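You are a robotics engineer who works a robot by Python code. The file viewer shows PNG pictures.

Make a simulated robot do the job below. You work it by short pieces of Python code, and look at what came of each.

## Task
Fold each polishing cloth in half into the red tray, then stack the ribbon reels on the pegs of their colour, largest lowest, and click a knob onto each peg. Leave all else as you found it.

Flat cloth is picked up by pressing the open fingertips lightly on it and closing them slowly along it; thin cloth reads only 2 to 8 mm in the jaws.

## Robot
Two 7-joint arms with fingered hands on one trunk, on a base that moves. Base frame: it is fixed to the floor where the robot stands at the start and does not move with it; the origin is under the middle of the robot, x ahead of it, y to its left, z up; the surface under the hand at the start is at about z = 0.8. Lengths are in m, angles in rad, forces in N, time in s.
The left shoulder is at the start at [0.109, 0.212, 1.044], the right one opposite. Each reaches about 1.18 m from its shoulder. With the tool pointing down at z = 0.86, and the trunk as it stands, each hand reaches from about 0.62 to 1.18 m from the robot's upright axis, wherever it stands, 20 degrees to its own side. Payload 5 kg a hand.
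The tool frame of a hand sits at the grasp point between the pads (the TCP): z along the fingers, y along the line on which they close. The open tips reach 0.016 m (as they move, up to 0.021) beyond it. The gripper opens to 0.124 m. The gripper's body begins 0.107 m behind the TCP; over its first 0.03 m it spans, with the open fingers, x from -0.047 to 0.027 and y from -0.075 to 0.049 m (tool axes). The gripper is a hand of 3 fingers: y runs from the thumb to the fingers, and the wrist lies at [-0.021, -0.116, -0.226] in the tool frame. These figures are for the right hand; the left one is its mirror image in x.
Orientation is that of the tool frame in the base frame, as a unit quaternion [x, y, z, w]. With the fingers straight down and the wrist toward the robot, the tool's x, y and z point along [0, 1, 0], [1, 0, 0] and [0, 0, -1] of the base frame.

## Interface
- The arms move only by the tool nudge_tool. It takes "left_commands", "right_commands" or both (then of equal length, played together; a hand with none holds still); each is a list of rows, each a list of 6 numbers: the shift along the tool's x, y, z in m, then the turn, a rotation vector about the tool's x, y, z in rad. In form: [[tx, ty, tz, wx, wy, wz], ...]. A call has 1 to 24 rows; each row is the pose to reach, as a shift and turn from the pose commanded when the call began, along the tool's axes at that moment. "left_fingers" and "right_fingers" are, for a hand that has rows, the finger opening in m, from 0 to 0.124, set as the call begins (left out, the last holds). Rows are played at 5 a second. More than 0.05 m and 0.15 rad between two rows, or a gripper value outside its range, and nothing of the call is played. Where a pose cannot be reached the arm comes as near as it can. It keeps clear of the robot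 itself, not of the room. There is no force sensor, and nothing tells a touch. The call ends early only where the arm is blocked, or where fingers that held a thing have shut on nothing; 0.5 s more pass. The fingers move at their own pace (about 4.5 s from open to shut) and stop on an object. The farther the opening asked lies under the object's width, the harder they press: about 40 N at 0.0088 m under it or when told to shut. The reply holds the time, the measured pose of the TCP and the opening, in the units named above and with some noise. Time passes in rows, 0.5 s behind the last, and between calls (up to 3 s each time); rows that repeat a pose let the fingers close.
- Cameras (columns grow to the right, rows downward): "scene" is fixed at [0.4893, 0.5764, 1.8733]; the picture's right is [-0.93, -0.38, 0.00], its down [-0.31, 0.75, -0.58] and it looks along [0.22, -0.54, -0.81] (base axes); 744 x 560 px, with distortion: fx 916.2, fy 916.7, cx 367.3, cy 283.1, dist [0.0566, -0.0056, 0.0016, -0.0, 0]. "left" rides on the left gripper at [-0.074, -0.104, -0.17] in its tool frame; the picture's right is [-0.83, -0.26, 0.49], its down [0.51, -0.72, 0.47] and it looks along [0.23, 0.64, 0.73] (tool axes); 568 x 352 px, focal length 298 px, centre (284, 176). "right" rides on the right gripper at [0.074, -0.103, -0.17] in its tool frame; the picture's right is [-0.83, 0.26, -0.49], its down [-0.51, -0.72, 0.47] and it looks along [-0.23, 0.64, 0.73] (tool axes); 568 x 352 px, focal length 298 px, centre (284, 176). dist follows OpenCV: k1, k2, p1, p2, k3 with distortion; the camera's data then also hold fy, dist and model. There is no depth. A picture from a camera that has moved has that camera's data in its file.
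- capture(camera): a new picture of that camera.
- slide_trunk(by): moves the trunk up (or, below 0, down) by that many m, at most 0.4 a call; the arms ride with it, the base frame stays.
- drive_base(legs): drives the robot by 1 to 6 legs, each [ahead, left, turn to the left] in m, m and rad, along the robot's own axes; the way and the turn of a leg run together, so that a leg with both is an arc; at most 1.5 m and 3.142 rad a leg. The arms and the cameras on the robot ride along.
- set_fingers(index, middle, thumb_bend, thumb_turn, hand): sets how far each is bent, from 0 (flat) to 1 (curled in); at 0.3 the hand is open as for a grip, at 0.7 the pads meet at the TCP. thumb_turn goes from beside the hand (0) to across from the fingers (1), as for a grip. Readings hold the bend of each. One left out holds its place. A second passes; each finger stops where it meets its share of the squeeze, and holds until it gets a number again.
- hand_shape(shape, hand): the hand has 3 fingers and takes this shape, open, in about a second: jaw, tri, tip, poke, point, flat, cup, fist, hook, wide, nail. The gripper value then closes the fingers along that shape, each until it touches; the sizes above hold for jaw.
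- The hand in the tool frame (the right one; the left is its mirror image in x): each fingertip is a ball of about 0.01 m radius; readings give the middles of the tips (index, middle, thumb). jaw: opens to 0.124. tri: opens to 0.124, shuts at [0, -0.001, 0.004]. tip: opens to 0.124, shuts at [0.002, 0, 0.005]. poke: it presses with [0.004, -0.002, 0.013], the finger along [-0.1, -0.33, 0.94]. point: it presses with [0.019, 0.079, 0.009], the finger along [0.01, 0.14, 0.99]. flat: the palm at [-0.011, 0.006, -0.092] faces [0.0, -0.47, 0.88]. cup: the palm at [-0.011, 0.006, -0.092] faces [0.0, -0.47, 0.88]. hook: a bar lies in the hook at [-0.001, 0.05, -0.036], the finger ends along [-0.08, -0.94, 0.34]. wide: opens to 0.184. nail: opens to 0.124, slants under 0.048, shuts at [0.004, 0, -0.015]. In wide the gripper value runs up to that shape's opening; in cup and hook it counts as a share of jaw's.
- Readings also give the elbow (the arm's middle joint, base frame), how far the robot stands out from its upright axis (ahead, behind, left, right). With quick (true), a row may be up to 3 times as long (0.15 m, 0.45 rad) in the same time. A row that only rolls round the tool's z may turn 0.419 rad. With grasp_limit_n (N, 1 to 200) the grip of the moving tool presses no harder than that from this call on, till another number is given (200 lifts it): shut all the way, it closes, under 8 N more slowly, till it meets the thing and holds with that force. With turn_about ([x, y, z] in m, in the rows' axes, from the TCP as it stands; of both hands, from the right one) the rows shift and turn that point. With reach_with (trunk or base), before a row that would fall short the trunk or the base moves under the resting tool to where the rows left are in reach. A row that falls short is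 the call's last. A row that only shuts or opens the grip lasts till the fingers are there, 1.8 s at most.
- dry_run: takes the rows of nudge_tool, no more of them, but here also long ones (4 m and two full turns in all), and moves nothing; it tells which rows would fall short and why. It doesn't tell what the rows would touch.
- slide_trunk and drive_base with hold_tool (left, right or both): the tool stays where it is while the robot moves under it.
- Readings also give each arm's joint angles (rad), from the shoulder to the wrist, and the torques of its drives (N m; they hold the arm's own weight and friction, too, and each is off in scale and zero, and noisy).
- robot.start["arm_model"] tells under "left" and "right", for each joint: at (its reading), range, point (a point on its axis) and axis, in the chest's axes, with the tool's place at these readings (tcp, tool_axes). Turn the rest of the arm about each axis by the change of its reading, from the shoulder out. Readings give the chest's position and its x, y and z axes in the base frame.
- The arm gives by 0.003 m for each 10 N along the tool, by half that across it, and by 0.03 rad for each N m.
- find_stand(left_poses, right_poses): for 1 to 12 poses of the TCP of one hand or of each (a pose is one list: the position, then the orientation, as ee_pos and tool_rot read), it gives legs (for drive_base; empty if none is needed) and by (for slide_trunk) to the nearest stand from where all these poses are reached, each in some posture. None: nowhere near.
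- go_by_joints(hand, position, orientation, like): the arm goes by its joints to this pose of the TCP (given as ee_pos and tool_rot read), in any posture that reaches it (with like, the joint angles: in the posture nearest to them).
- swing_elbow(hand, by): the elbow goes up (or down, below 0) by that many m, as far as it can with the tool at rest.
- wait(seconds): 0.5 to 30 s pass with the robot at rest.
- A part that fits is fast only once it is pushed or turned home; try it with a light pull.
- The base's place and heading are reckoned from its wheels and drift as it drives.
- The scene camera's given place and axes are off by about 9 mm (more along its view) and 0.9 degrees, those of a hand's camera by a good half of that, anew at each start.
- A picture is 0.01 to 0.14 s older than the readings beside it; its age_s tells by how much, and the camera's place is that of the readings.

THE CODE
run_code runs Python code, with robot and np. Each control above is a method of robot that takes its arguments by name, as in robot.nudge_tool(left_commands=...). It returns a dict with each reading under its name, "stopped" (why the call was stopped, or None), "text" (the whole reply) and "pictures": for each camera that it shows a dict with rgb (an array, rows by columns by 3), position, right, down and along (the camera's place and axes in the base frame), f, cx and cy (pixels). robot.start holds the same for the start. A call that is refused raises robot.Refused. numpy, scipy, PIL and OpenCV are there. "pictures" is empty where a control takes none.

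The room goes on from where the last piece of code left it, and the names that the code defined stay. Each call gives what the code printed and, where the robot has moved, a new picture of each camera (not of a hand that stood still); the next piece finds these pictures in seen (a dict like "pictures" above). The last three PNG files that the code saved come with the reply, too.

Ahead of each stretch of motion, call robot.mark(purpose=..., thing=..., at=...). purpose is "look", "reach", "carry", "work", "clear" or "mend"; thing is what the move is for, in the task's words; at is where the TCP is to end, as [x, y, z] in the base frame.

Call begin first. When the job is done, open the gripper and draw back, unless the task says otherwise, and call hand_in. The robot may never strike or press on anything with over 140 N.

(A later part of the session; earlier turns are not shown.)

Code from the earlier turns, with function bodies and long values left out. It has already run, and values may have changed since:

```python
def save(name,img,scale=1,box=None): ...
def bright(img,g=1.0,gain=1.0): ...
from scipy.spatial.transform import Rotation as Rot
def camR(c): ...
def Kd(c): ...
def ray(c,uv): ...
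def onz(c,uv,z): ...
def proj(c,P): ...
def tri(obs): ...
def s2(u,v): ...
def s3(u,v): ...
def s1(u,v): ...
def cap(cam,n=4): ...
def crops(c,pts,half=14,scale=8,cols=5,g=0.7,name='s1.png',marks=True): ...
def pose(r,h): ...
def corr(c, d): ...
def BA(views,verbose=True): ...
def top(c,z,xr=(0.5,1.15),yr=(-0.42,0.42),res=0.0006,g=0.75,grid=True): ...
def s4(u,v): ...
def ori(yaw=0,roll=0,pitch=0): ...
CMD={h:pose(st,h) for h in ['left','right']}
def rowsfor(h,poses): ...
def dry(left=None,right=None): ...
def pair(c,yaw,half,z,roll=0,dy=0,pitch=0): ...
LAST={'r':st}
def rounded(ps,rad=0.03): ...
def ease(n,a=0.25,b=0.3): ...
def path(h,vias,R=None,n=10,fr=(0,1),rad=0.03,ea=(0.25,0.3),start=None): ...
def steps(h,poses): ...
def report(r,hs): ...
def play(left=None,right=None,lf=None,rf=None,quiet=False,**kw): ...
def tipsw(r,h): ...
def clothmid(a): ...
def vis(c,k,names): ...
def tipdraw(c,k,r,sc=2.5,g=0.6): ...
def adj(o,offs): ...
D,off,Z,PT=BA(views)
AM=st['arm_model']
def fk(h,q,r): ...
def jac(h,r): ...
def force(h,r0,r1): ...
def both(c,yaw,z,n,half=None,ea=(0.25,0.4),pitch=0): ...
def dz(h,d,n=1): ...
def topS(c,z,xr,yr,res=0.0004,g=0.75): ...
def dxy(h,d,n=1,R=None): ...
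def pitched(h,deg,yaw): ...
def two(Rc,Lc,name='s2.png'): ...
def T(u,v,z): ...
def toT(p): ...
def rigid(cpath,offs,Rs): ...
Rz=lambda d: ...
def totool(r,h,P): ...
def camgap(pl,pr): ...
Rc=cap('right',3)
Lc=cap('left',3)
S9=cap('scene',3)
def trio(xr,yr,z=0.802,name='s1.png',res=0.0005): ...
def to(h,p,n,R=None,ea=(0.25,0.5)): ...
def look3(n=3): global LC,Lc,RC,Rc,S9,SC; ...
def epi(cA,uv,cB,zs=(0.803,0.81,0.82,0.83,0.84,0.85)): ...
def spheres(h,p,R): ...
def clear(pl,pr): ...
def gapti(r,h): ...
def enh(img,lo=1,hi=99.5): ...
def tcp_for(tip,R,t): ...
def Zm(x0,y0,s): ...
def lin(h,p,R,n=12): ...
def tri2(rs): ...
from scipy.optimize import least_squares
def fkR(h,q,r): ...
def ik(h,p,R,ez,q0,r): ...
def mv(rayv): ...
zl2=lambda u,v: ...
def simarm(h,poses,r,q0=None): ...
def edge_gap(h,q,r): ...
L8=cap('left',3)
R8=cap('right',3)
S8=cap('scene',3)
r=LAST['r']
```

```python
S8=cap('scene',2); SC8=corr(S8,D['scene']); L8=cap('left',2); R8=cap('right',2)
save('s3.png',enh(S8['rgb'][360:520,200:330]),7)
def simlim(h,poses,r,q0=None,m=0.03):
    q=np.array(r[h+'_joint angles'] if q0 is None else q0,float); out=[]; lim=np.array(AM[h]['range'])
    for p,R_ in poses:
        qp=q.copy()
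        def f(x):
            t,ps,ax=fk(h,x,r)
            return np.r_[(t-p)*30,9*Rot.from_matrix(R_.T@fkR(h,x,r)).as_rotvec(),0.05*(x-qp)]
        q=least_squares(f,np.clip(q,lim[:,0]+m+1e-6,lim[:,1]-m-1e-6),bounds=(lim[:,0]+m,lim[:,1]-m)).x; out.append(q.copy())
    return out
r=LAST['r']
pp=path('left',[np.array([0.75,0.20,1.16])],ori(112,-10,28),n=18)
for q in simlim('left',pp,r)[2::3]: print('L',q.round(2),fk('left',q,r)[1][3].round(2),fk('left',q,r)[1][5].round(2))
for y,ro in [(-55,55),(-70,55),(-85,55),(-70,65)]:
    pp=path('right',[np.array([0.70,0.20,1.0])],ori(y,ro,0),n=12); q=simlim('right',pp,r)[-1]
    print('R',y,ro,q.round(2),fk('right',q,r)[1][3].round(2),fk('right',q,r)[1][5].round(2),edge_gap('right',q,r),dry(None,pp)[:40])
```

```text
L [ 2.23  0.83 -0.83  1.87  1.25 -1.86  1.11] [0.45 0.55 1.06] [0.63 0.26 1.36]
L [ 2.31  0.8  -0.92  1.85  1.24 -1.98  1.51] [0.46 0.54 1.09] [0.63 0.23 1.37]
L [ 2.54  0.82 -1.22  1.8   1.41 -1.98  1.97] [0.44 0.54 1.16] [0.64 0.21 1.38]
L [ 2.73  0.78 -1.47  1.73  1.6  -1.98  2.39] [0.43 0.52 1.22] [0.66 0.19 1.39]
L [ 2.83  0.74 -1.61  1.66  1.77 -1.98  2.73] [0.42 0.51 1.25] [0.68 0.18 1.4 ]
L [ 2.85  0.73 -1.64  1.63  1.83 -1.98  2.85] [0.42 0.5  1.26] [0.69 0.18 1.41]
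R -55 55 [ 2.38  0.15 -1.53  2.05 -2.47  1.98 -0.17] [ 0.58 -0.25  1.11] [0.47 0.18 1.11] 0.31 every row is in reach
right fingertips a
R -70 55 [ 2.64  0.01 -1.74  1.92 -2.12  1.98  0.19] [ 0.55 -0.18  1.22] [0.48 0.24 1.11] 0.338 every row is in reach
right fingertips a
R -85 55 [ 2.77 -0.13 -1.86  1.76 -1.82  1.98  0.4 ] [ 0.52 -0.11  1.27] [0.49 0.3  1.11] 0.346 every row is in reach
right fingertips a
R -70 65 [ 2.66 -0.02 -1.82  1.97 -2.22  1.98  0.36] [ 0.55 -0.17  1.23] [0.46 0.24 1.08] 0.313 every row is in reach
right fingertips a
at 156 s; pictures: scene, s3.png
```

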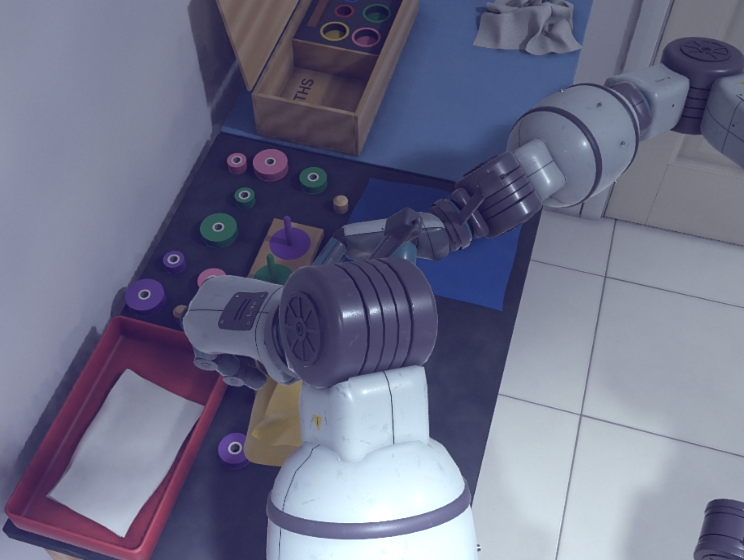

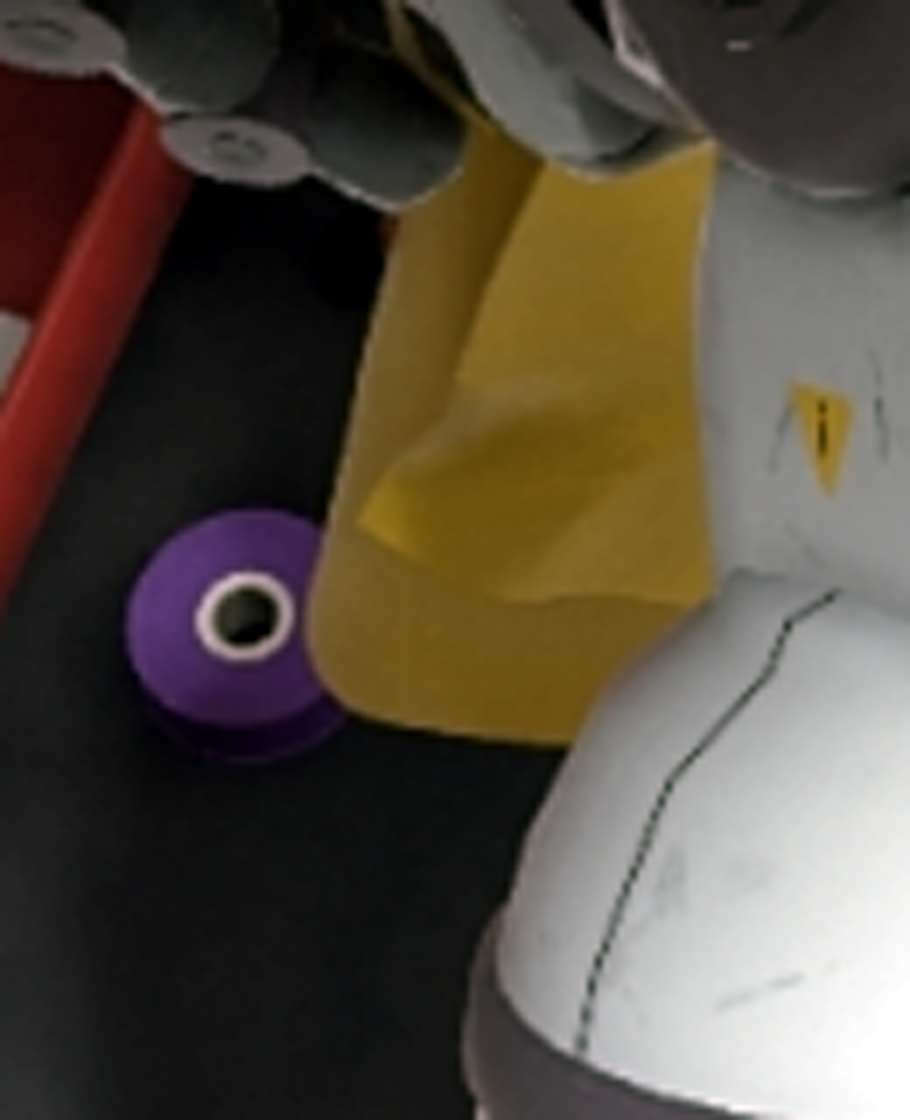

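```python
zs=Zm(200,360,7); o,v=ray(SC8,zs(360,523)); pl0,Rl0=CMD['left']; apex=pl0+Rl0@np.array([-0.004,0,0.004])
ts=np.arange(0.85,1.1,0.001); Ps=o+ts[:,None]*v; dd=np.linalg.norm(Ps-apex,axis=1)
i=[k for k in range(len(ts)) if Ps[k,2]<apex[2]-0.05]; k=i[int(np.argmin(np.abs(dd[i]-0.163)))]; C2=Ps[k]; print(C2,C2-pl0)
pLn=np.array([0.755,0.195,1.16]); Rz_=Rot.from_euler('z',110,degrees=True).as_matrix()
C2n=pLn+Rz_@(C2-pl0); print(C2n)
Rr=ori(-60,58,0); pRp=C2n-Rr[:,2]*0.06; print(pRp,Rr[:,2])
n=17
pl=path('left',[pLn],ori(112,-10,28),n=n,ea=(0.2,0.3))
pr=path('right',[np.array([0.65,0.06,1.01]),pRp],Rr,n=n,rad=0.04,ea=(0.2,0.3))
print(steps('left',pl),steps('right',pr),clear(pl,pr)); t=dry(pl,pr); print(t)
qs=simlim('right',pr,LAST['r']); print([edge_gap('right',q,LAST['r']) for q in qs],qs[-1].round(2))
```

```text
[0.7736 0.216  0.9709] [ 0.0286  0.001  -0.1641]
[0.7442 0.2215 0.9959]
[0.7002 0.1961 1.0277] [ 0.7344  0.424  -0.5299]
(np.float64(0.0025674543701640555), 0.14368725251348005) (np.float64(0.016527273932588404), 0.08302582515481316) (np.float64(0.1056), 16, 8, 7)
every row is in reach
left fingertips at the last pose, as now bent (base frame): [[0.763, 0.203, 1.153], [0.741, 0.188, 1.153], [0.756, 0.19, 1.158]]
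right fingertips at the last pose, as now bent (base frame): [[0.724, 0.172, 1.032], [0.713, 0.166, 1.011], [0.687, 0.227, 1.026]]
[np.float64(0.185), np.float64(0.188), np.float64(0.193), np.float64(0.199), np.float64(0.197), np.float64(0.184), np.float64(0.164), np.float64(0.15), np.float64(0.144), np.float64(0.145), np.float64(0.151), np.float64(0.205), np.float64(0.281), np.float64(0.326), np.float64(0.337), np.float64(0.341), np.float64(0.343)] [ 2.52  0.12 -1.6   2.03 -2.35  1.98 -0.01]
at 156 s; pictures: scene
```

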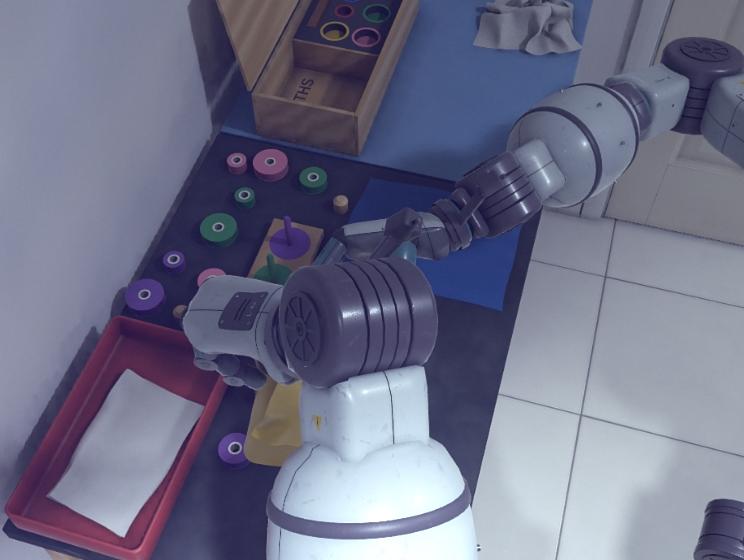

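```python
pRp=np.array([0.66,0.205,1.025])
pr=path('right',[np.array([0.645,0.07,1.01]),pRp],Rr,n=n,rad=0.05,ea=(0.2,0.3))
t=dry(pl,pr); print(t[:60],steps('right',pr),clear(pl,pr))
qs=simlim('right',pr,LAST['r']); print(min(edge_gap('right',q,LAST['r']) for q in qs))
if t.startswith('every'):
    robot.mark(purpose='mend',thing='yellow polishing cloth',at=pRp.round(3).tolist())
    r=play(pl,pr,rf=0.05)
    print(r['left_elbow'],r['right_elbow'])
```

```text
every row is in reach
left fingertips at the last pose, as n (np.float64(0.016374598407473417), 0.08302582515481316) (np.float64(0.1272), 16, 8, 8)
0.14
t 160.0 stopped None
left pos [0.7553 0.1958 1.1596] err mm [ 0.3  0.8 -0.4] rot err [-0.003 -0.006  0.004] w 0.0
   tips [[-0.009, 0.007, 0.0055], [0.0171, 0.0001, 0.0041], [0.0018, -0.0055, 0.003]] bend [0.7, 0.72, 0.7, 1.0] tq [39.5, -5.68, 17.06, -4.83, -0.44, -0.24, -0.23]
right pos [0.6598 0.205  1.0247] err mm [-0.2  0.  -0.3] rot err [ 0.001  0.001 -0.   ] w 0.0485
   tips [[0.0079, 0.0356, 0.0042], [-0.0158, 0.0353, 0.0052], [-0.0002, -0.0374, 0.0038]] bend [0.54, 0.54, 0.54, 1.0] tq [34.73, 7.27, 17.11, -5.33, -1.32, 0.97, 0.19]
[0.4358, 0.4991, 1.2449] [0.563, -0.2121, 1.197]
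at 160 s; pictures: scene, right, left
```

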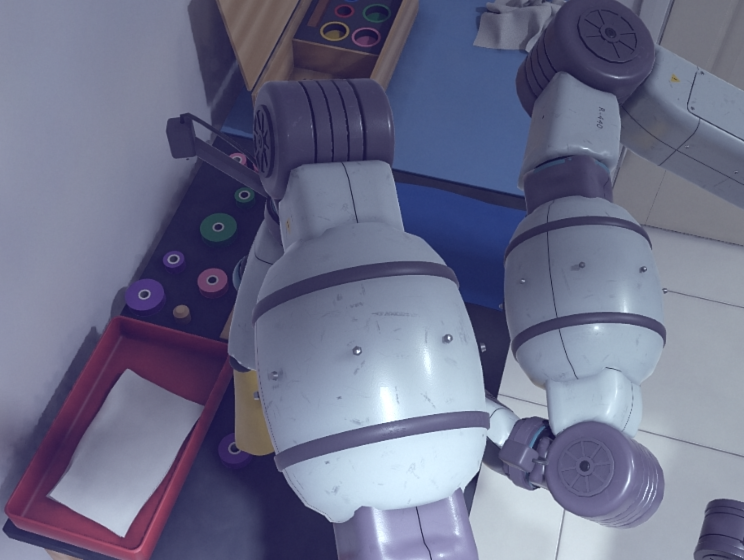

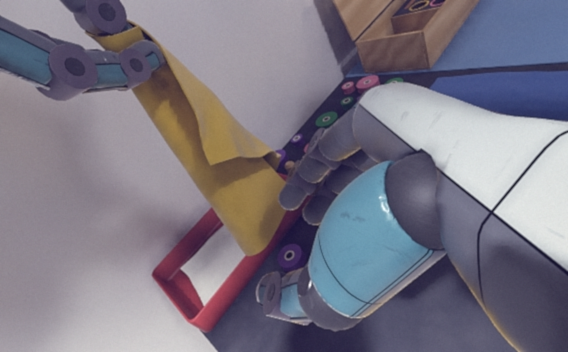

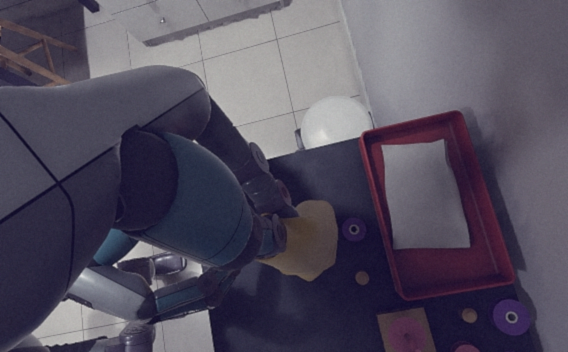

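```python
L8=cap('left',4); R8=cap('right',4)
save('s1.png',enh(R8['rgb'][10:280,80:330]),6)
save('s2.png',enh(L8['rgb'][170:320,180:360]),7)
```

```text
at 160 s; pictures: s1.png, s2.png
```

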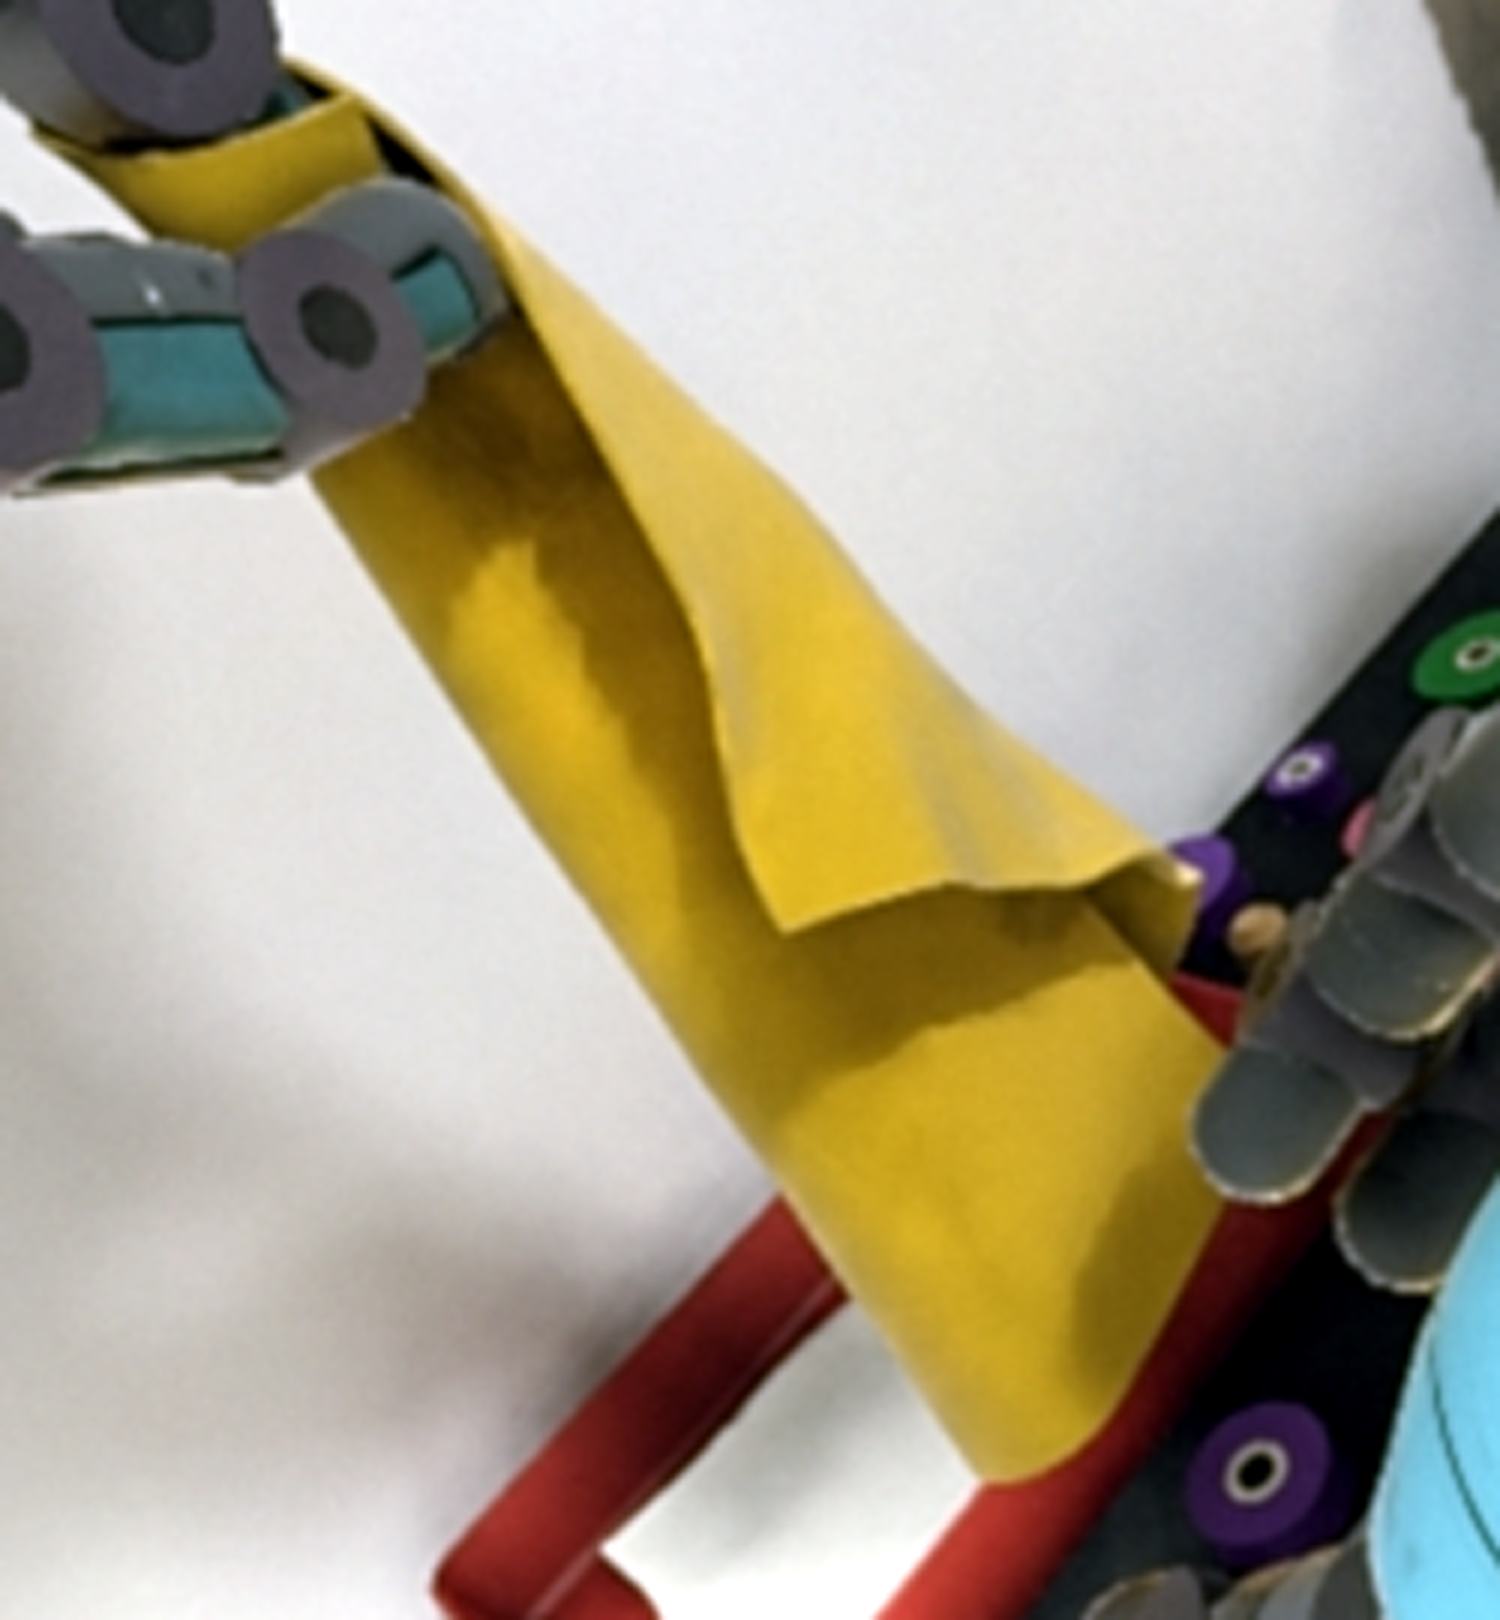

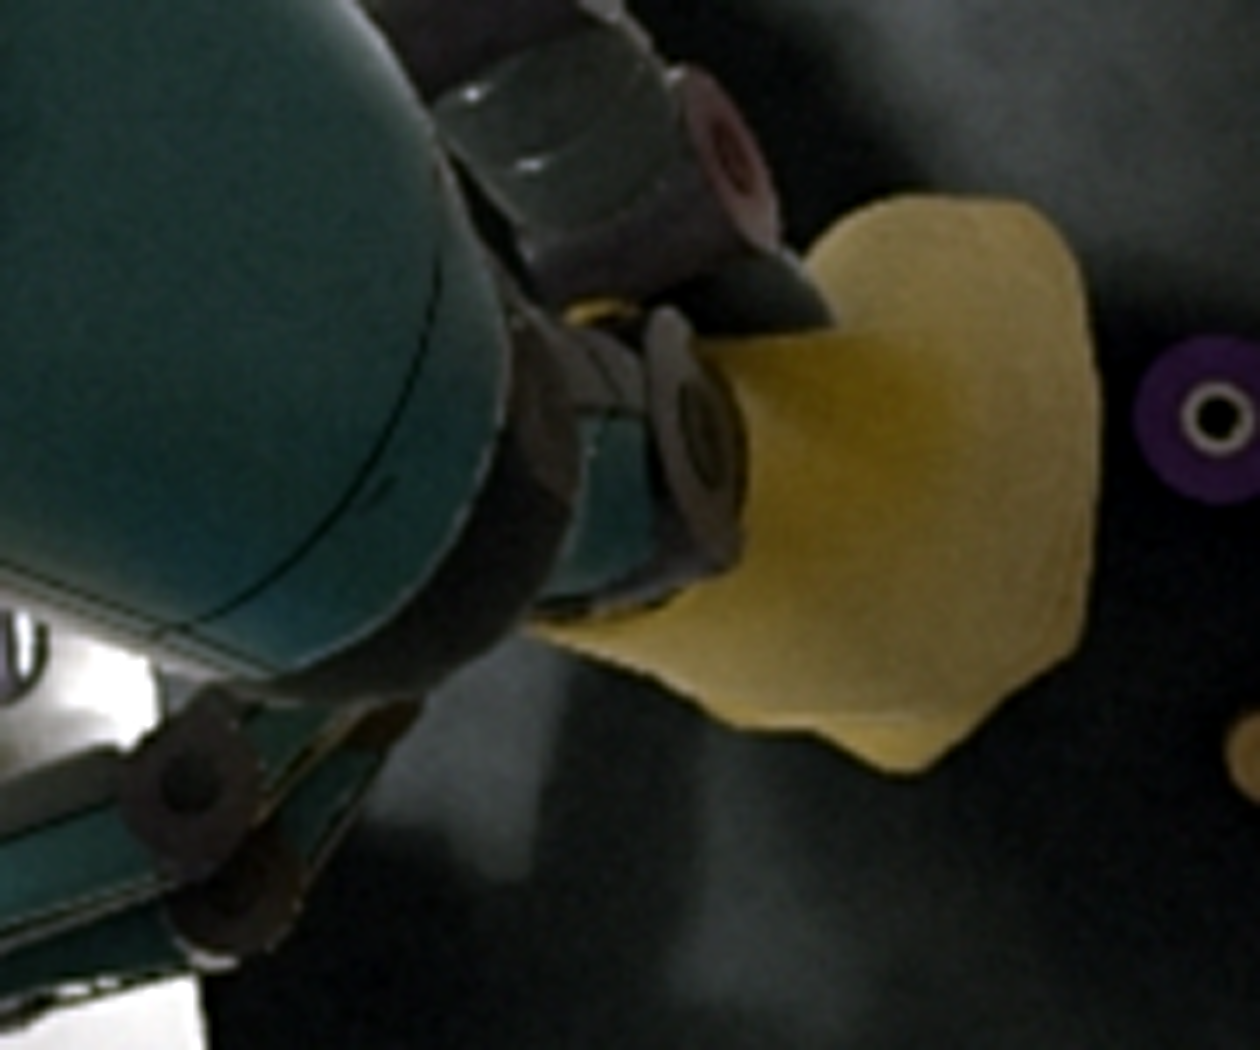

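```python
LC8=corr(L8,D['left']);RC8=corr(R8,D['right']); r=LAST['r']
zr=Zm(80,10,6); zl=Zm(180,170,7)
pl0,Rl0=pose(r,'left'); apex=pl0+Rl0@np.array([-0.004,0,0.004])
print('apex px',(proj(RC8,apex)-[80,10])*6)
print('crease',tri([(RC8,zr(1190,875)),(LC8,zl(910,770))]))
sil=np.array([(530,630),(620,655),(690,695),(740,725),(810,732),(870,768),(915,772)],float)
for uv in [(785,935),(870,905),(960,883),(1080,885),(1150,850),(720,730),(690,610)]:
    o,v=ray(RC8,zr(*uv)); print(uv)
    for t in np.arange(0.23,0.33,0.015):
        P=o+v*t; print('   ',round(t,3),P.round(3),round(np.linalg.norm(P-apex),3),((proj(LC8,P)-[180,170])*7).round())
```

```text
apex px [301.5699 353.2347]
crease (array([0.761 , 0.1384, 1.0152]), [np.float64(0.0030764258181868176), np.float64(0.003076425818186787)])
(785, 935)
    0.23 [0.72  0.204 1.08 ] 0.088 [521. 408.]
    0.245 [0.733 0.201 1.073] 0.088 [625. 415.]
    0.26 [0.746 0.199 1.067] 0.091 [726. 422.]
    0.275 [0.76  0.196 1.06 ] 0.097 [825. 429.]
    0.29 [0.773 0.194 1.054] 0.104 [920. 436.]
    0.305 [0.786 0.192 1.047] 0.113 [1014.  442.]
    0.32 [0.799 0.189 1.041] 0.123 [1105.  448.]
(870, 905)
    0.23 [0.716 0.194 1.076] 0.092 [507. 482.]
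    0.245 [0.729 0.191 1.07 ] 0.093 [610. 493.]
    0.26 [0.742 0.188 1.063] 0.096 [710. 504.]
    0.275 [0.755 0.185 1.056] 0.101 [807. 514.]
    0.29 [0.768 0.181 1.05 ] 0.108 [901. 524.]
    0.305 [0.781 0.178 1.043] 0.117 [993. 534.]
    0.32 [0.794 0.175 1.036] 0.127 [1083.  543.]
(960, 883)
    0.23 [0.711 0.184 1.072] 0.098 [488. 555.]
    0.245 [0.724 0.18  1.066] 0.099 [589. 569.]
    0.26 [0.737 0.177 1.059] 0.103 [687. 583.]
    0.275 [0.75  0.173 1.052] 0.108 [782. 596.]
    0.29 [0.762 0.169 1.045] 0.115 [874. 609.]
    0.305 [0.775 0.165 1.038] 0.124 [964. 622.]
    0.32 [0.788 0.162 1.031] 0.134 [1051.  635.]
(1080, 885)
    0.23 [0.703 0.174 1.065] 0.111 [456. 628.]
    0.245 [0.716 0.169 1.057] 0.112 [553. 646.]
    0.26 [0.728 0.165 1.05 ] 0.116 [646. 663.]
    0.275 [0.74  0.16  1.042] 0.122 [737. 679.]
    0.29 [0.752 0.156 1.035] 0.129 [825. 695.]
    0.305 [0.765 0.152 1.027] 0.137 [911. 711.]
    0.32 [0.777 0.147 1.02 ] 0.146 [994. 726.]
(1150, 850)
    0.23 [0.699 0.165 1.064] 0.116 [435. 694.]
    0.245 [0.711 0.16  1.056] 0.118 [531. 715.]
    0.26 [0.723 0.155 1.048] 0.122 [624. 735.]
    0.275 [0.735 0.15  1.041] 0.127 [714. 754.]
    0.29 [0.747 0.145 1.033] 0.134 [801. 773.]
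    0.305 [0.759 0.14  1.026] 0.143 [885. 792.]
    0.32 [0.771 0.135 1.018] 0.152 [968. 809.]
(720, 730)
    0.23 [0.727 0.192 1.102] 0.064 [539. 494.]
    0.245 [0.741 0.189 1.097] 0.063 [654. 507.]
    0.26 [0.754 0.186 1.092] 0.066 [768. 519.]
    0.275 [0.768 0.183 1.087] 0.071 [879. 532.]
    0.29 [0.782 0.18  1.082] 0.08 [988. 544.]
    0.305 [0.796 0.176 1.077] 0.09 [1095.  555.]
    0.32 [0.809 0.173 1.072] 0.101 [1200.  567.]
(690, 610)
    0.23 [0.729 0.185 1.115] 0.053 [539. 555.]
    0.245 [0.743 0.182 1.111] 0.051 [661. 572.]
    0.26 [0.757 0.178 1.106] 0.054 [781. 589.]
    0.275 [0.771 0.175 1.102] 0.06 [900. 606.]
    0.29 [0.785 0.171 1.098] 0.069 [1018.  622.]
    0.305 [0.799 0.167 1.094] 0.079 [1134.  638.]
    0.32 [0.813 0.164 1.089] 0.091 [1249.  654.]
at 160 s; pictures: none, as the robot has not moved
```

```python
r=LAST['r']
for pL in [(0.755,0.195,1.13),(0.78,0.14,1.11),(0.80,0.10,1.10),(0.76,0.10,1.10),(0.82,0.16,1.10)]:
    pL=np.array(pL); bestL=None
    for y in [106,112,118,124,130]:
        if dry(path('left',[pL],ori(y,-10,28),n=8)).startswith('every'): bestL=y
    res=[]
    for ro in [50,62,72]:
        b=None
        for y in [-80,-90,-100,-110,-120]:
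            if dry(None,path('right',[pL+np.array([-0.035,0.0,-0.075])],ori(y,ro,0),n=10)).startswith('every'): b=y
        res.append((ro,b))
    print(pL,bestL,res)
```

```text
[0.755 0.195 1.13 ] 118 [(50, -110), (62, -110), (72, -100)]
[0.78 0.14 1.11] 118 [(50, -120), (62, -120), (72, -110)]
[0.8 0.1 1.1] 118 [(50, -120), (62, -120), (72, -120)]
[0.76 0.1  1.1 ] 112 [(50, -120), (62, -120), (72, -110)]
[0.82 0.16 1.1 ] 124 [(50, -110), (62, -120), (72, -110)]
at 160 s; pictures: scene
```

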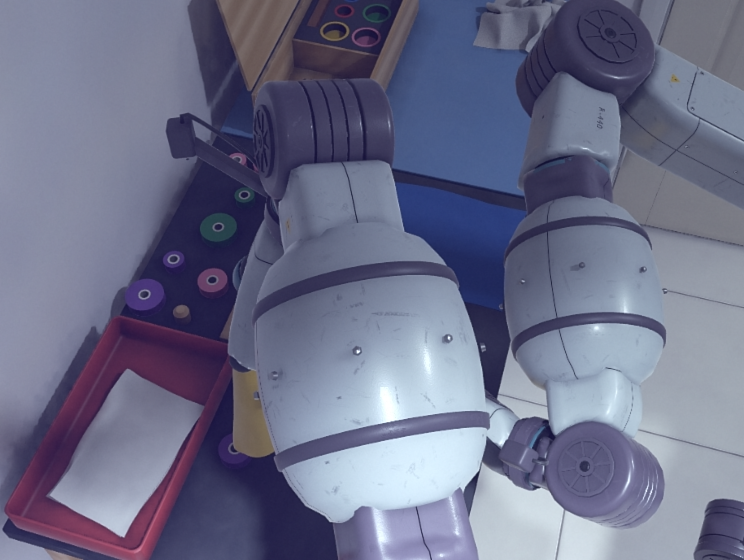

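```python
V1=(RC8,CMD['left'])
pLn=np.array([0.78,0.15,1.12]); Rr=ori(-108,60,0); pRp=np.array([0.70,0.172,1.064])
n=9
pl=path('left',[pLn],ori(116,-10,28),n=n,ea=(0.4,0.5)); pr=path('right',[pRp],Rr,n=n,ea=(0.25,0.3))
t=dry(pl,pr); print(t[:200],steps('right',pr),clear(pl,pr))
ql=simlim('left',pl,r)[-1]; qr=simlim('right',pr,r)[-1]
PLs=fk('left',ql,r)[1]; PRs=fk('right',qr,r)[1]
def segd(P,a,b):
    s=np.clip((P-a)@(b-a)/((b-a)@(b-a)),0,1); return np.linalg.norm(P-a-s*(b-a))
print(qr.round(2),PRs[3].round(2),PRs[5].round(2),PLs[3].round(2),PLs[5].round(2))
print('right parts to left forearm',[round(segd(c,PLs[3],PLs[5])-rad-0.085,3) for c,rad in spheres('right',*pr[-1])[:4]])
print('forearm-forearm',min(segd(PRs[3]+s*(PRs[5]-PRs[3]),PLs[3],PLs[5]) for s in np.linspace(0,1,11)))
```

```text
right hand would fall short: row 8, 9 (row 8: joint 1, 6 at its end (1 is at the shoulder); short by 0.005 m and 0.07 rad; the last pose is in reach with the trunk moved by 0.05 m; with reach_with the (np.float64(0.009694806580300776), 0.12527692843325652) (np.float64(0.0705), 8, 8, 8)
[ 2.94 -0.24 -2.01  1.55 -1.49  1.98  0.56] [ 0.47 -0.06  1.33] [0.55 0.33 1.15] [0.46 0.46 1.25] [0.72 0.12 1.37]
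right parts to left forearm [np.float64(-0.005), np.float64(0.023), np.float64(-0.015), np.float64(0.041)]
forearm-forearm 0.13623621690454962
at 160 s; pictures: scene
```

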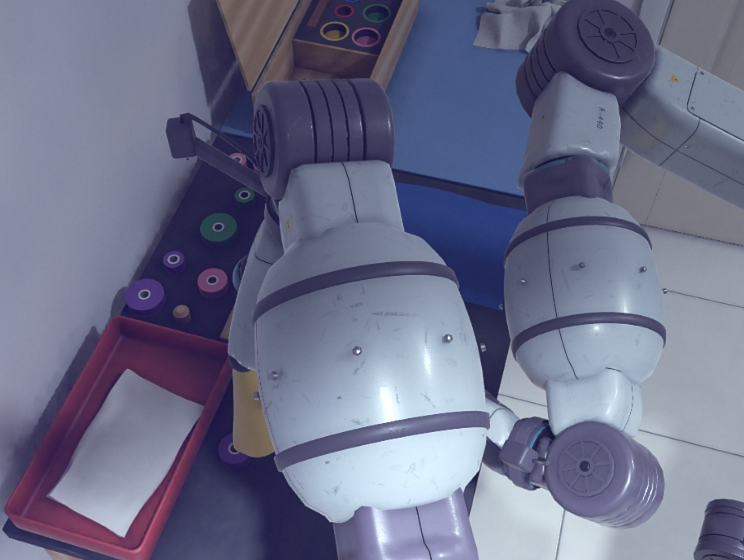

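```python
def armclear(pl,pr,r):
    ql=simlim('left',pl,r)[-1]; qr=simlim('right',pr,r)[-1]
    A=fk('left',ql,r)[1]; B=fk('right',qr,r)[1]
    c1=min(segd(c,A[3],A[5])-rad-0.085 for c,rad in spheres('right',*pr[-1])[:4])
    c2=min(segd(B[3]+s*(B[5]-B[3]),A[3],A[5]) for s in np.linspace(0,0.8,9))-0.17
    return round(c1,3),round(c2,3),B[3].round(2)
for pLn in [np.array([0.78,0.15,1.12]),np.array([0.80,0.11,1.11])]:
  pl=path('left',[pLn],ori(115,-10,28),n=9)
  Cp=pLn+np.array([-0.04,0.008,-0.078])
  for y,ro in [(-90,65),(-90,75),(-90,85),(-100,75),(-100,85),(-108,80),(-108,90)]:
    Rr=ori(y,ro,0); pr=path('right',[Cp-Rr[:,2]*0.04],Rr,n=9)
    print(pLn,y,ro,dry(pl,pr)[:60].replace('\n','|'),armclear(pl,pr,r))
```

```text
[0.78 0.15 1.12] -90 65 every row is in reach|left fingertips at the last pose, as n (np.float64(0.006), np.float64(0.026), array([ 0.48, -0.12,  1.33]))
[0.78 0.15 1.12] -90 75 every row is in reach|left fingertips at the last pose, as n (np.float64(0.037), np.float64(0.053), array([ 0.48, -0.1 ,  1.33]))
[0.78 0.15 1.12] -90 85 every row is in reach|left fingertips at the last pose, as n (np.float64(0.071), np.float64(0.078), array([ 0.47, -0.07,  1.32]))
[0.78 0.15 1.12] -100 75 right hand would fall short: row 9 (row 9: joint 1, 6 at its (np.float64(0.026), np.float64(0.029), array([ 0.47, -0.06,  1.32]))
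[0.78 0.15 1.12] -100 85 right hand would fall short: row 8, 9 (row 8: joint 1, 6 at  (np.float64(0.058), np.float64(0.054), array([ 0.46, -0.03,  1.31]))
[0.78 0.15 1.12] -108 80 right hand would fall short: row 7, 8, 9 (row 7: joint 1, 6  (np.float64(0.04), np.float64(0.028), array([ 0.45, -0.01,  1.31]))
[0.78 0.15 1.12] -108 90 right hand would fall short: row 6, 7, 8, 9 (row 6: joint 1, (np.float64(0.071), np.float64(0.049), array([ 0.46, -0.01,  1.31]))
[0.8  0.11 1.11] -90 65 every row is in reach|left fingertips at the last pose, as n (np.float64(0.013), np.float64(0.032), array([ 0.5 , -0.16,  1.32]))
[0.8  0.11 1.11] -90 75 every row is in reach|left fingertips at the last pose, as n (np.float64(0.044), np.float64(0.059), array([ 0.49, -0.13,  1.33]))
[0.8  0.11 1.11] -90 85 every row is in reach|left fingertips at the last pose, as n (np.float64(0.079), np.float64(0.081), array([ 0.48, -0.1 ,  1.33]))
[0.8  0.11 1.11] -100 75 every row is in reach|left fingertips at the last pose, as n (np.float64(0.033), np.float64(0.031), array([ 0.48, -0.09,  1.33]))
[0.8  0.11 1.11] -100 85 every row is in reach|left fingertips at the last pose, as n (np.float64(0.066), np.float64(0.054), array([ 0.47, -0.05,  1.32]))
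[0.8  0.11 1.11] -108 80 right hand would fall short: row 8, 9 (row 8: joint 1, 6 at  (np.float64(0.047), np.float64(0.026), array([ 0.46, -0.04,  1.31]))
[0.8  0.11 1.11] -108 90 right hand would fall short: row 7, 8, 9 (row 7: joint 1, 6  (np.float64(0.079), np.float64(0.045), array([ 0.46, -0.01,  1.31]))
at 160 s; pictures: scene
```

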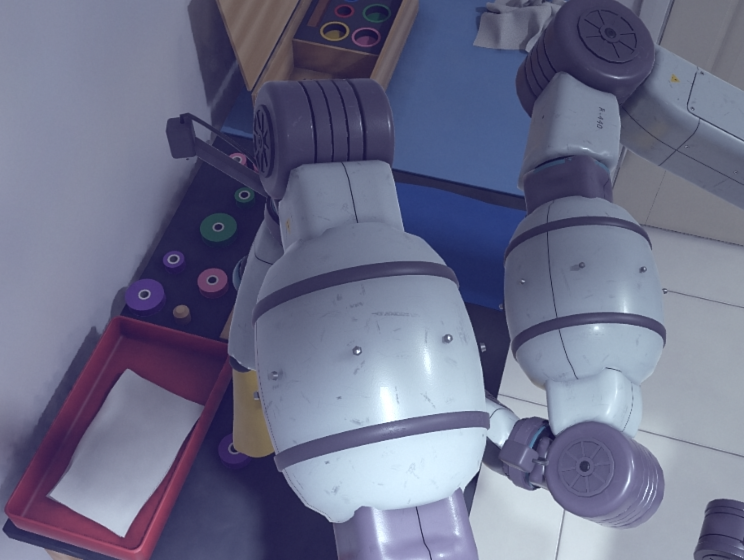

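```python
pLn=np.array([0.80,0.11,1.115]); Cp=pLn+np.array([-0.04,0.008,-0.078])
Rr=ori(-98,82,0); pRp=Cp-Rr[:,2]*0.045+np.array([0,0.005,0.005])
n=10
pl=path('left',[pLn],ori(115,-10,28),n=n,ea=(0.4,0.5)); pr=path('right',[np.array([0.675,0.16,1.03]),pRp],Rr,n=n,ea=(0.3,0.4),rad=0.04)
t=dry(pl,pr); print(t[:60],steps('right',pr),clear(pl,pr))
cl=[armclear(pl[:k],pr[:k],r)[:2] for k in [3,5,7,10]]; print(cl)
if t.startswith('every') and np.min(cl)>0.035:
    robot.mark(purpose='mend',thing='yellow polishing cloth',at=pRp.round(3).tolist())
    r=play(pl,pr,rf=0.055)
    print(r['left_elbow'],r['right_elbow'])
```

```text
every row is in reach
left fingertips at the last pose, as n (np.float64(0.0148918710237892), 0.11665071708265376) (np.float64(0.0796), 9, 8, 8)
[(np.float64(0.078), np.float64(0.12)), (np.float64(0.069), np.float64(0.094)), (np.float64(0.056), np.float64(0.067)), (np.float64(0.049), np.float64(0.05))]
t 162.9 stopped None
left pos [0.7998 0.1107 1.1145] err mm [-0.2  0.7 -0.5] rot err [-0.004 -0.002 -0.002] w 0.0
   tips [[-0.009, 0.007, 0.0055], [0.0171, 0.0001, 0.0041], [0.0018, -0.0055, 0.003]] bend [0.7, 0.72, 0.7, 1.0] tq [43.2, -1.97, 18.16, -4.37, -0.57, -0.2, -0.04]
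right pos [0.7175 0.1296 1.0474] err mm [ 1.6  0.4 -0.9] rot err [0.005 0.002 0.009] w 0.0531
   tips [[0.0077, 0.0375, 0.0052], [-0.0159, 0.0368, 0.0048], [0.0002, -0.0386, 0.0037]] bend [0.52, 0.52, 0.53, 1.0] tq [32.58, 21.05, 8.26, -10.54, -1.03, 1.58, 0.12]
[0.4872, 0.432, 1.24] [0.466, -0.072, 1.3321]
at 163 s; pictures: scene, right, left
```

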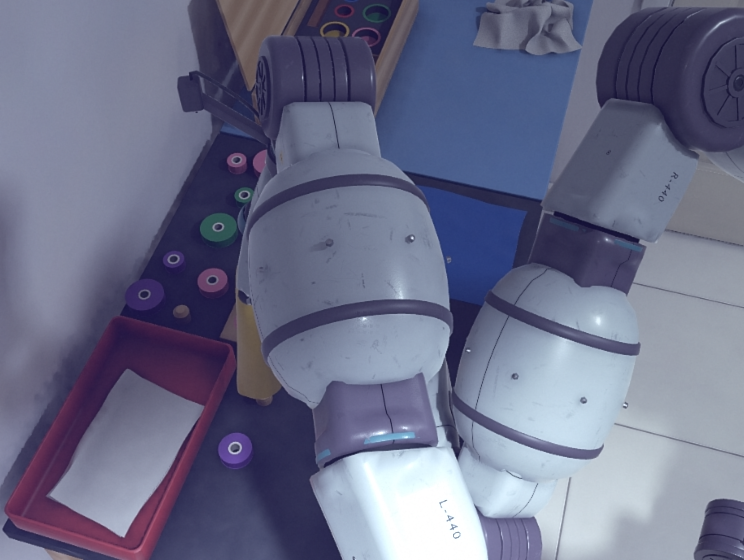

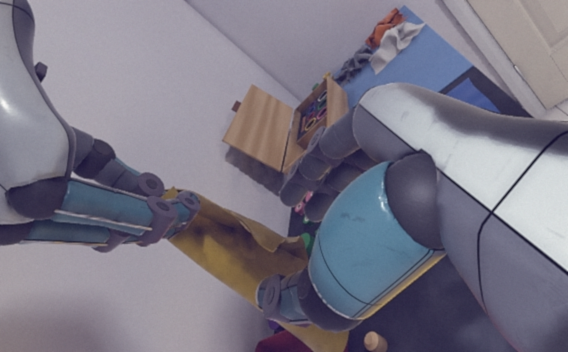

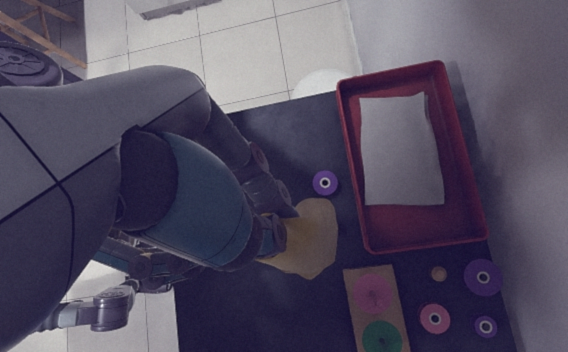

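```python
L9=cap('left',3); R9=cap('right',3)
save('s1.png',enh(R9['rgb'][20:340,100:400]),5)
save('s2.png',enh(L9['rgb'][170:320,180:360]),7)
```

```text
at 164 s; pictures: s1.png, s2.png
```

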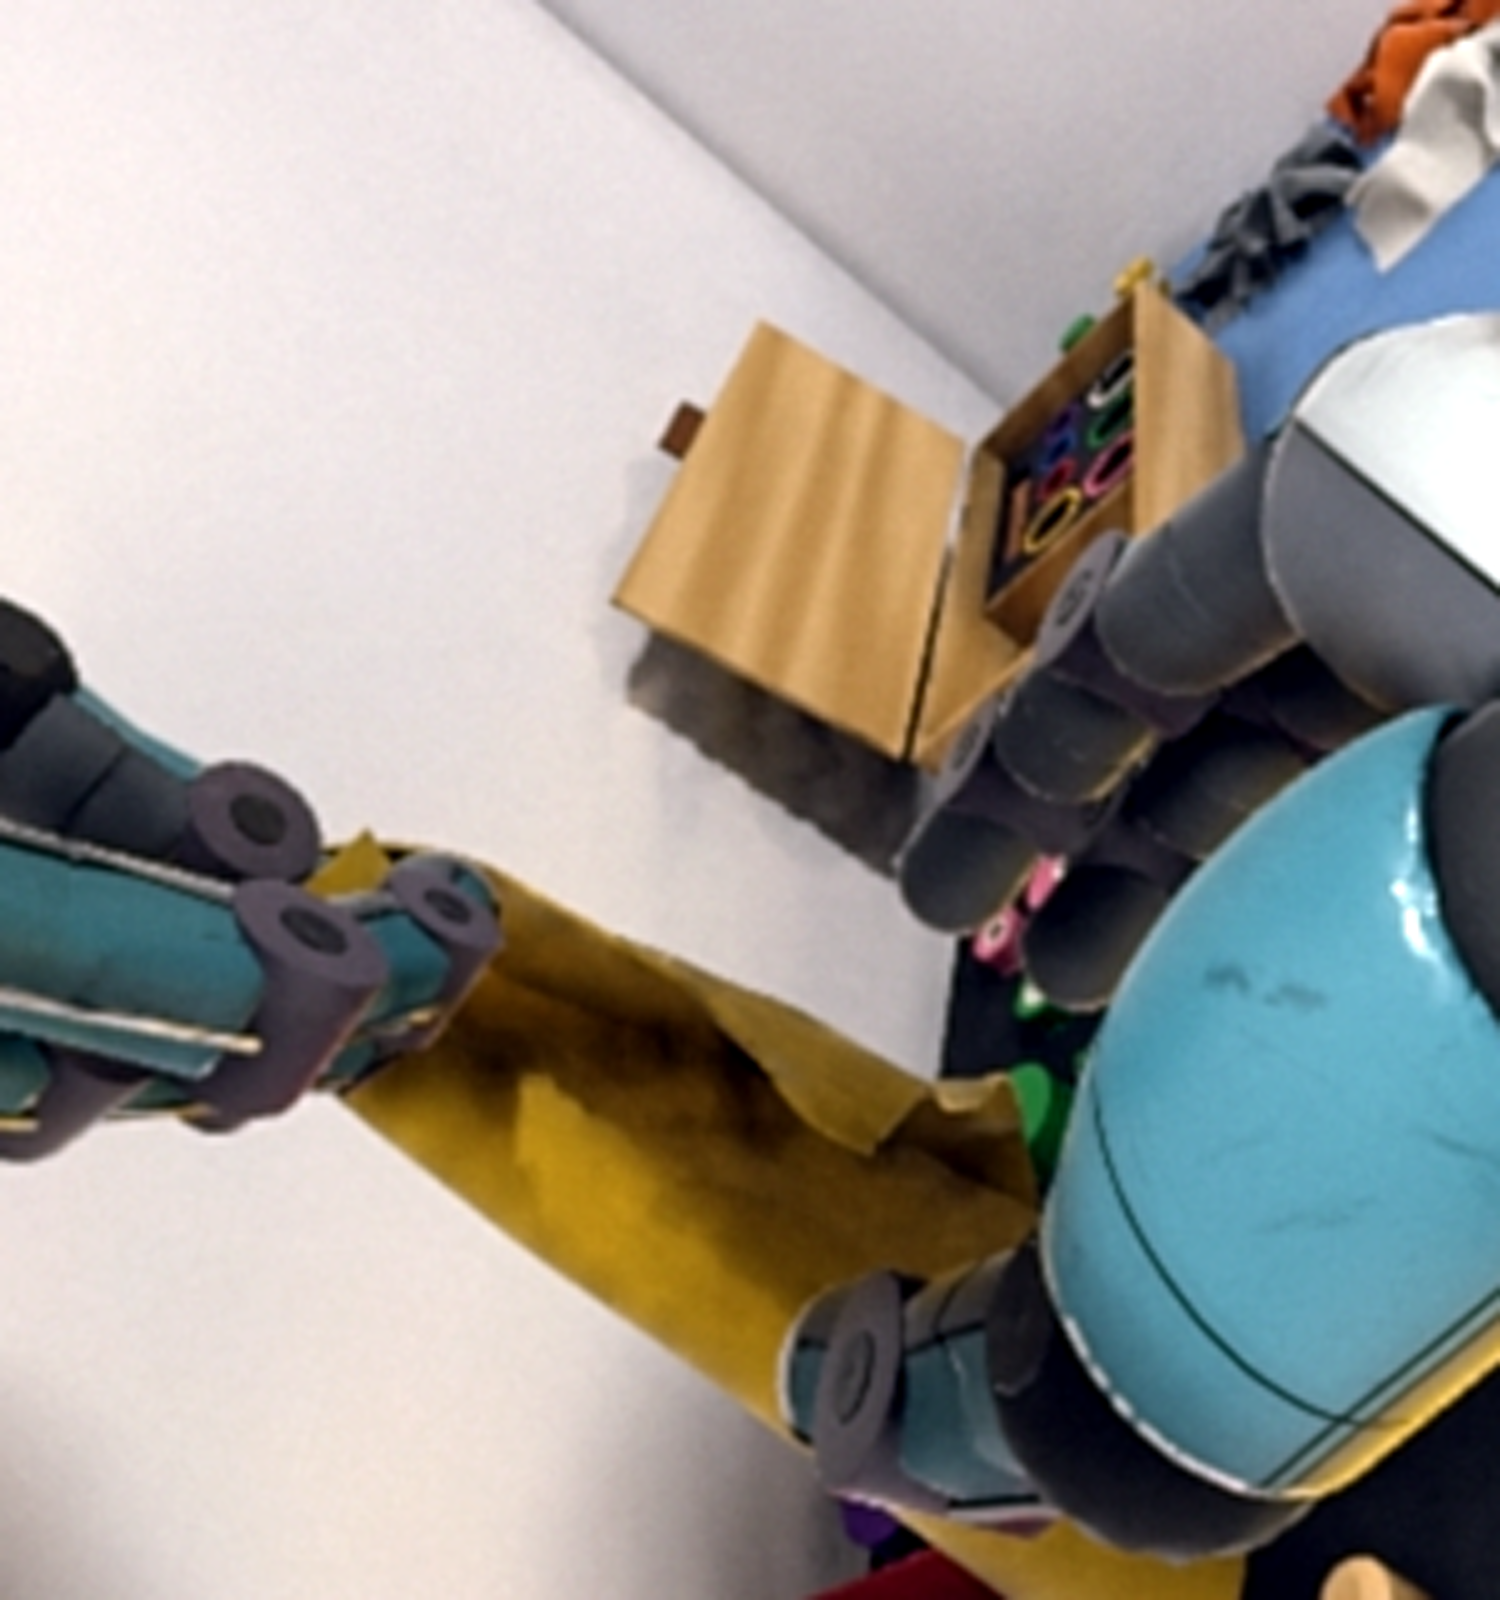

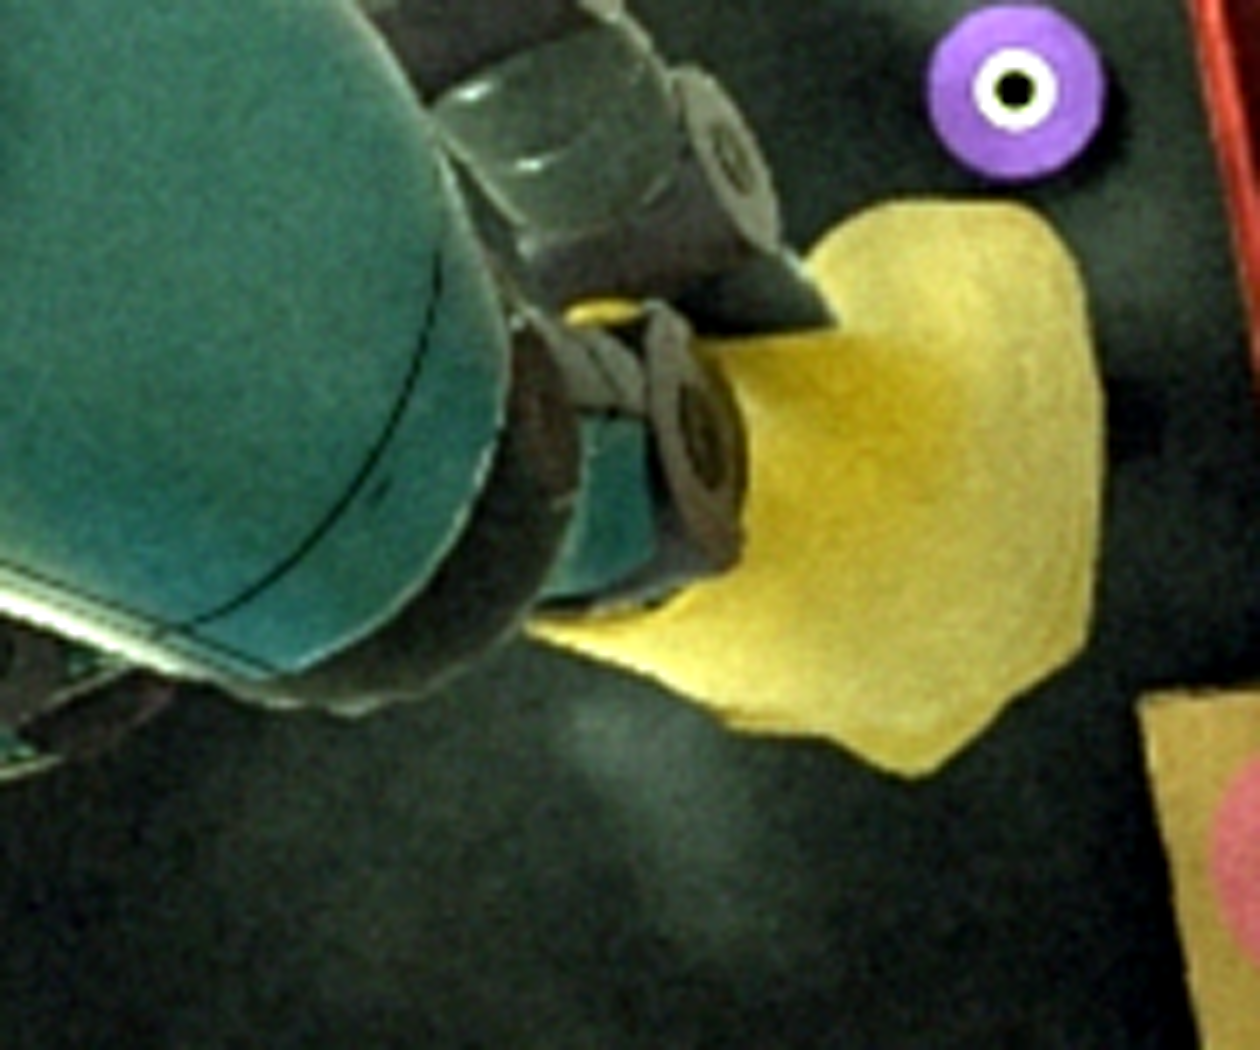

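```python
r=LAST['r']; RC9=corr(R9,D['right']); z9=Zm(100,20,5)
pa,Ra=V1[1]; pb,Rb=CMD['left']; M=Rb@Ra.T
mvv=lambda rv:(pb+M@(rv[0]-pa),M@rv[1])
pts={}
for nm,a,b in [('corner',(785,935),(872,1155)),('re1',(960,883),(925,1090)),('re2',(1080,885),(945,1108)),('crease',(1190,875),(1010,1075)),('fe1',(735,820),(810,1130)),('fe2',(700,650),(730,1030)),('heldtip',(355,95),(366,832))]:
    p,e=tri2([mvv(ray(RC8,zr(*a))),ray(RC9,z9(*b))]); pts[nm]=p; print(nm,p.round(4),totool(r,'right',p).round(4),np.round(e,4))
print(totool(r,'left',pts['heldtip']))
```

```text
corner [0.7536 0.1183 1.0387] [-0.0033  0.0065  0.0381] [0.001 0.001]
re1 [0.759  0.0962 1.0265] [-0.0141  0.0278  0.048 ] [0.0002 0.0002]
re2 [0.7838 0.0758 1.0022] [-0.0343  0.0449  0.0784] [0.0027 0.0027]
crease [0.7813 0.0609 0.9904] [-0.0459  0.0601  0.0795] [0.0017 0.0017]
fe1 [0.7641 0.113  1.0473] [0.0068 0.0104 0.0479] [0.0029 0.0029]
fe2 [0.7655 0.1033 1.0658] [0.0256 0.0197 0.0479] [0.0024 0.0024]
heldtip [0.7893 0.091  1.1296] [0.0923 0.0285 0.0638] [0.0009 0.0009]
[ 0.0149 -0.0203 -0.0094]
at 164 s; pictures: none, as the robot has not moved
```

```python
p,R_=CMD['right']
pr=path('right',[p+R_@np.array([0.001,0.025,0.018]),p+R_@np.array([0.001,0.026,0.056]),p+R_@np.array([0.001,0.052,0.052])],R_,n=10,rad=0.008,ea=(0.2,0.3))
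t=dry(None,pr); print(t[:60],armclear([CMD['left']],pr,LAST['r']),clear([CMD['left']]*len(pr),pr))
if t.startswith('every'):
    robot.mark(purpose='reach',thing='yellow polishing cloth',at=pr[-1][0].round(3).tolist())
    r=play(None,pr)
    look3(3)
    save('s1.png',tipdraw(Rc,'right',LAST['r'],sc=5,g=0.6)[500:1760,600:2000])
    save('s2.png',enh(Lc['rgb'][170:340,180:380]),7)
```

```text
every row is in reach
right fingertips at the last pose, as  (np.float64(0.068), np.float64(0.064), array([ 0.48, -0.12,  1.33])) (np.float64(0.0587), 6, 8, 9)
t 166.3 stopped None
right pos [0.7603 0.0711 1.0422] err mm [0.5 0.6 0.2] rot err [0.006 0.    0.002] w 0.0531
   tips [[0.0077, 0.0375, 0.0052], [-0.0159, 0.0368, 0.0048], [0.0002, -0.0386, 0.0037]] bend [0.52, 0.52, 0.53, 1.0] tq [35.02, 14.96, 9.6, -10.19, -0.96, 1.63, 0.14]
at 166 s; pictures: scene, right, s1.png, s2.png
```

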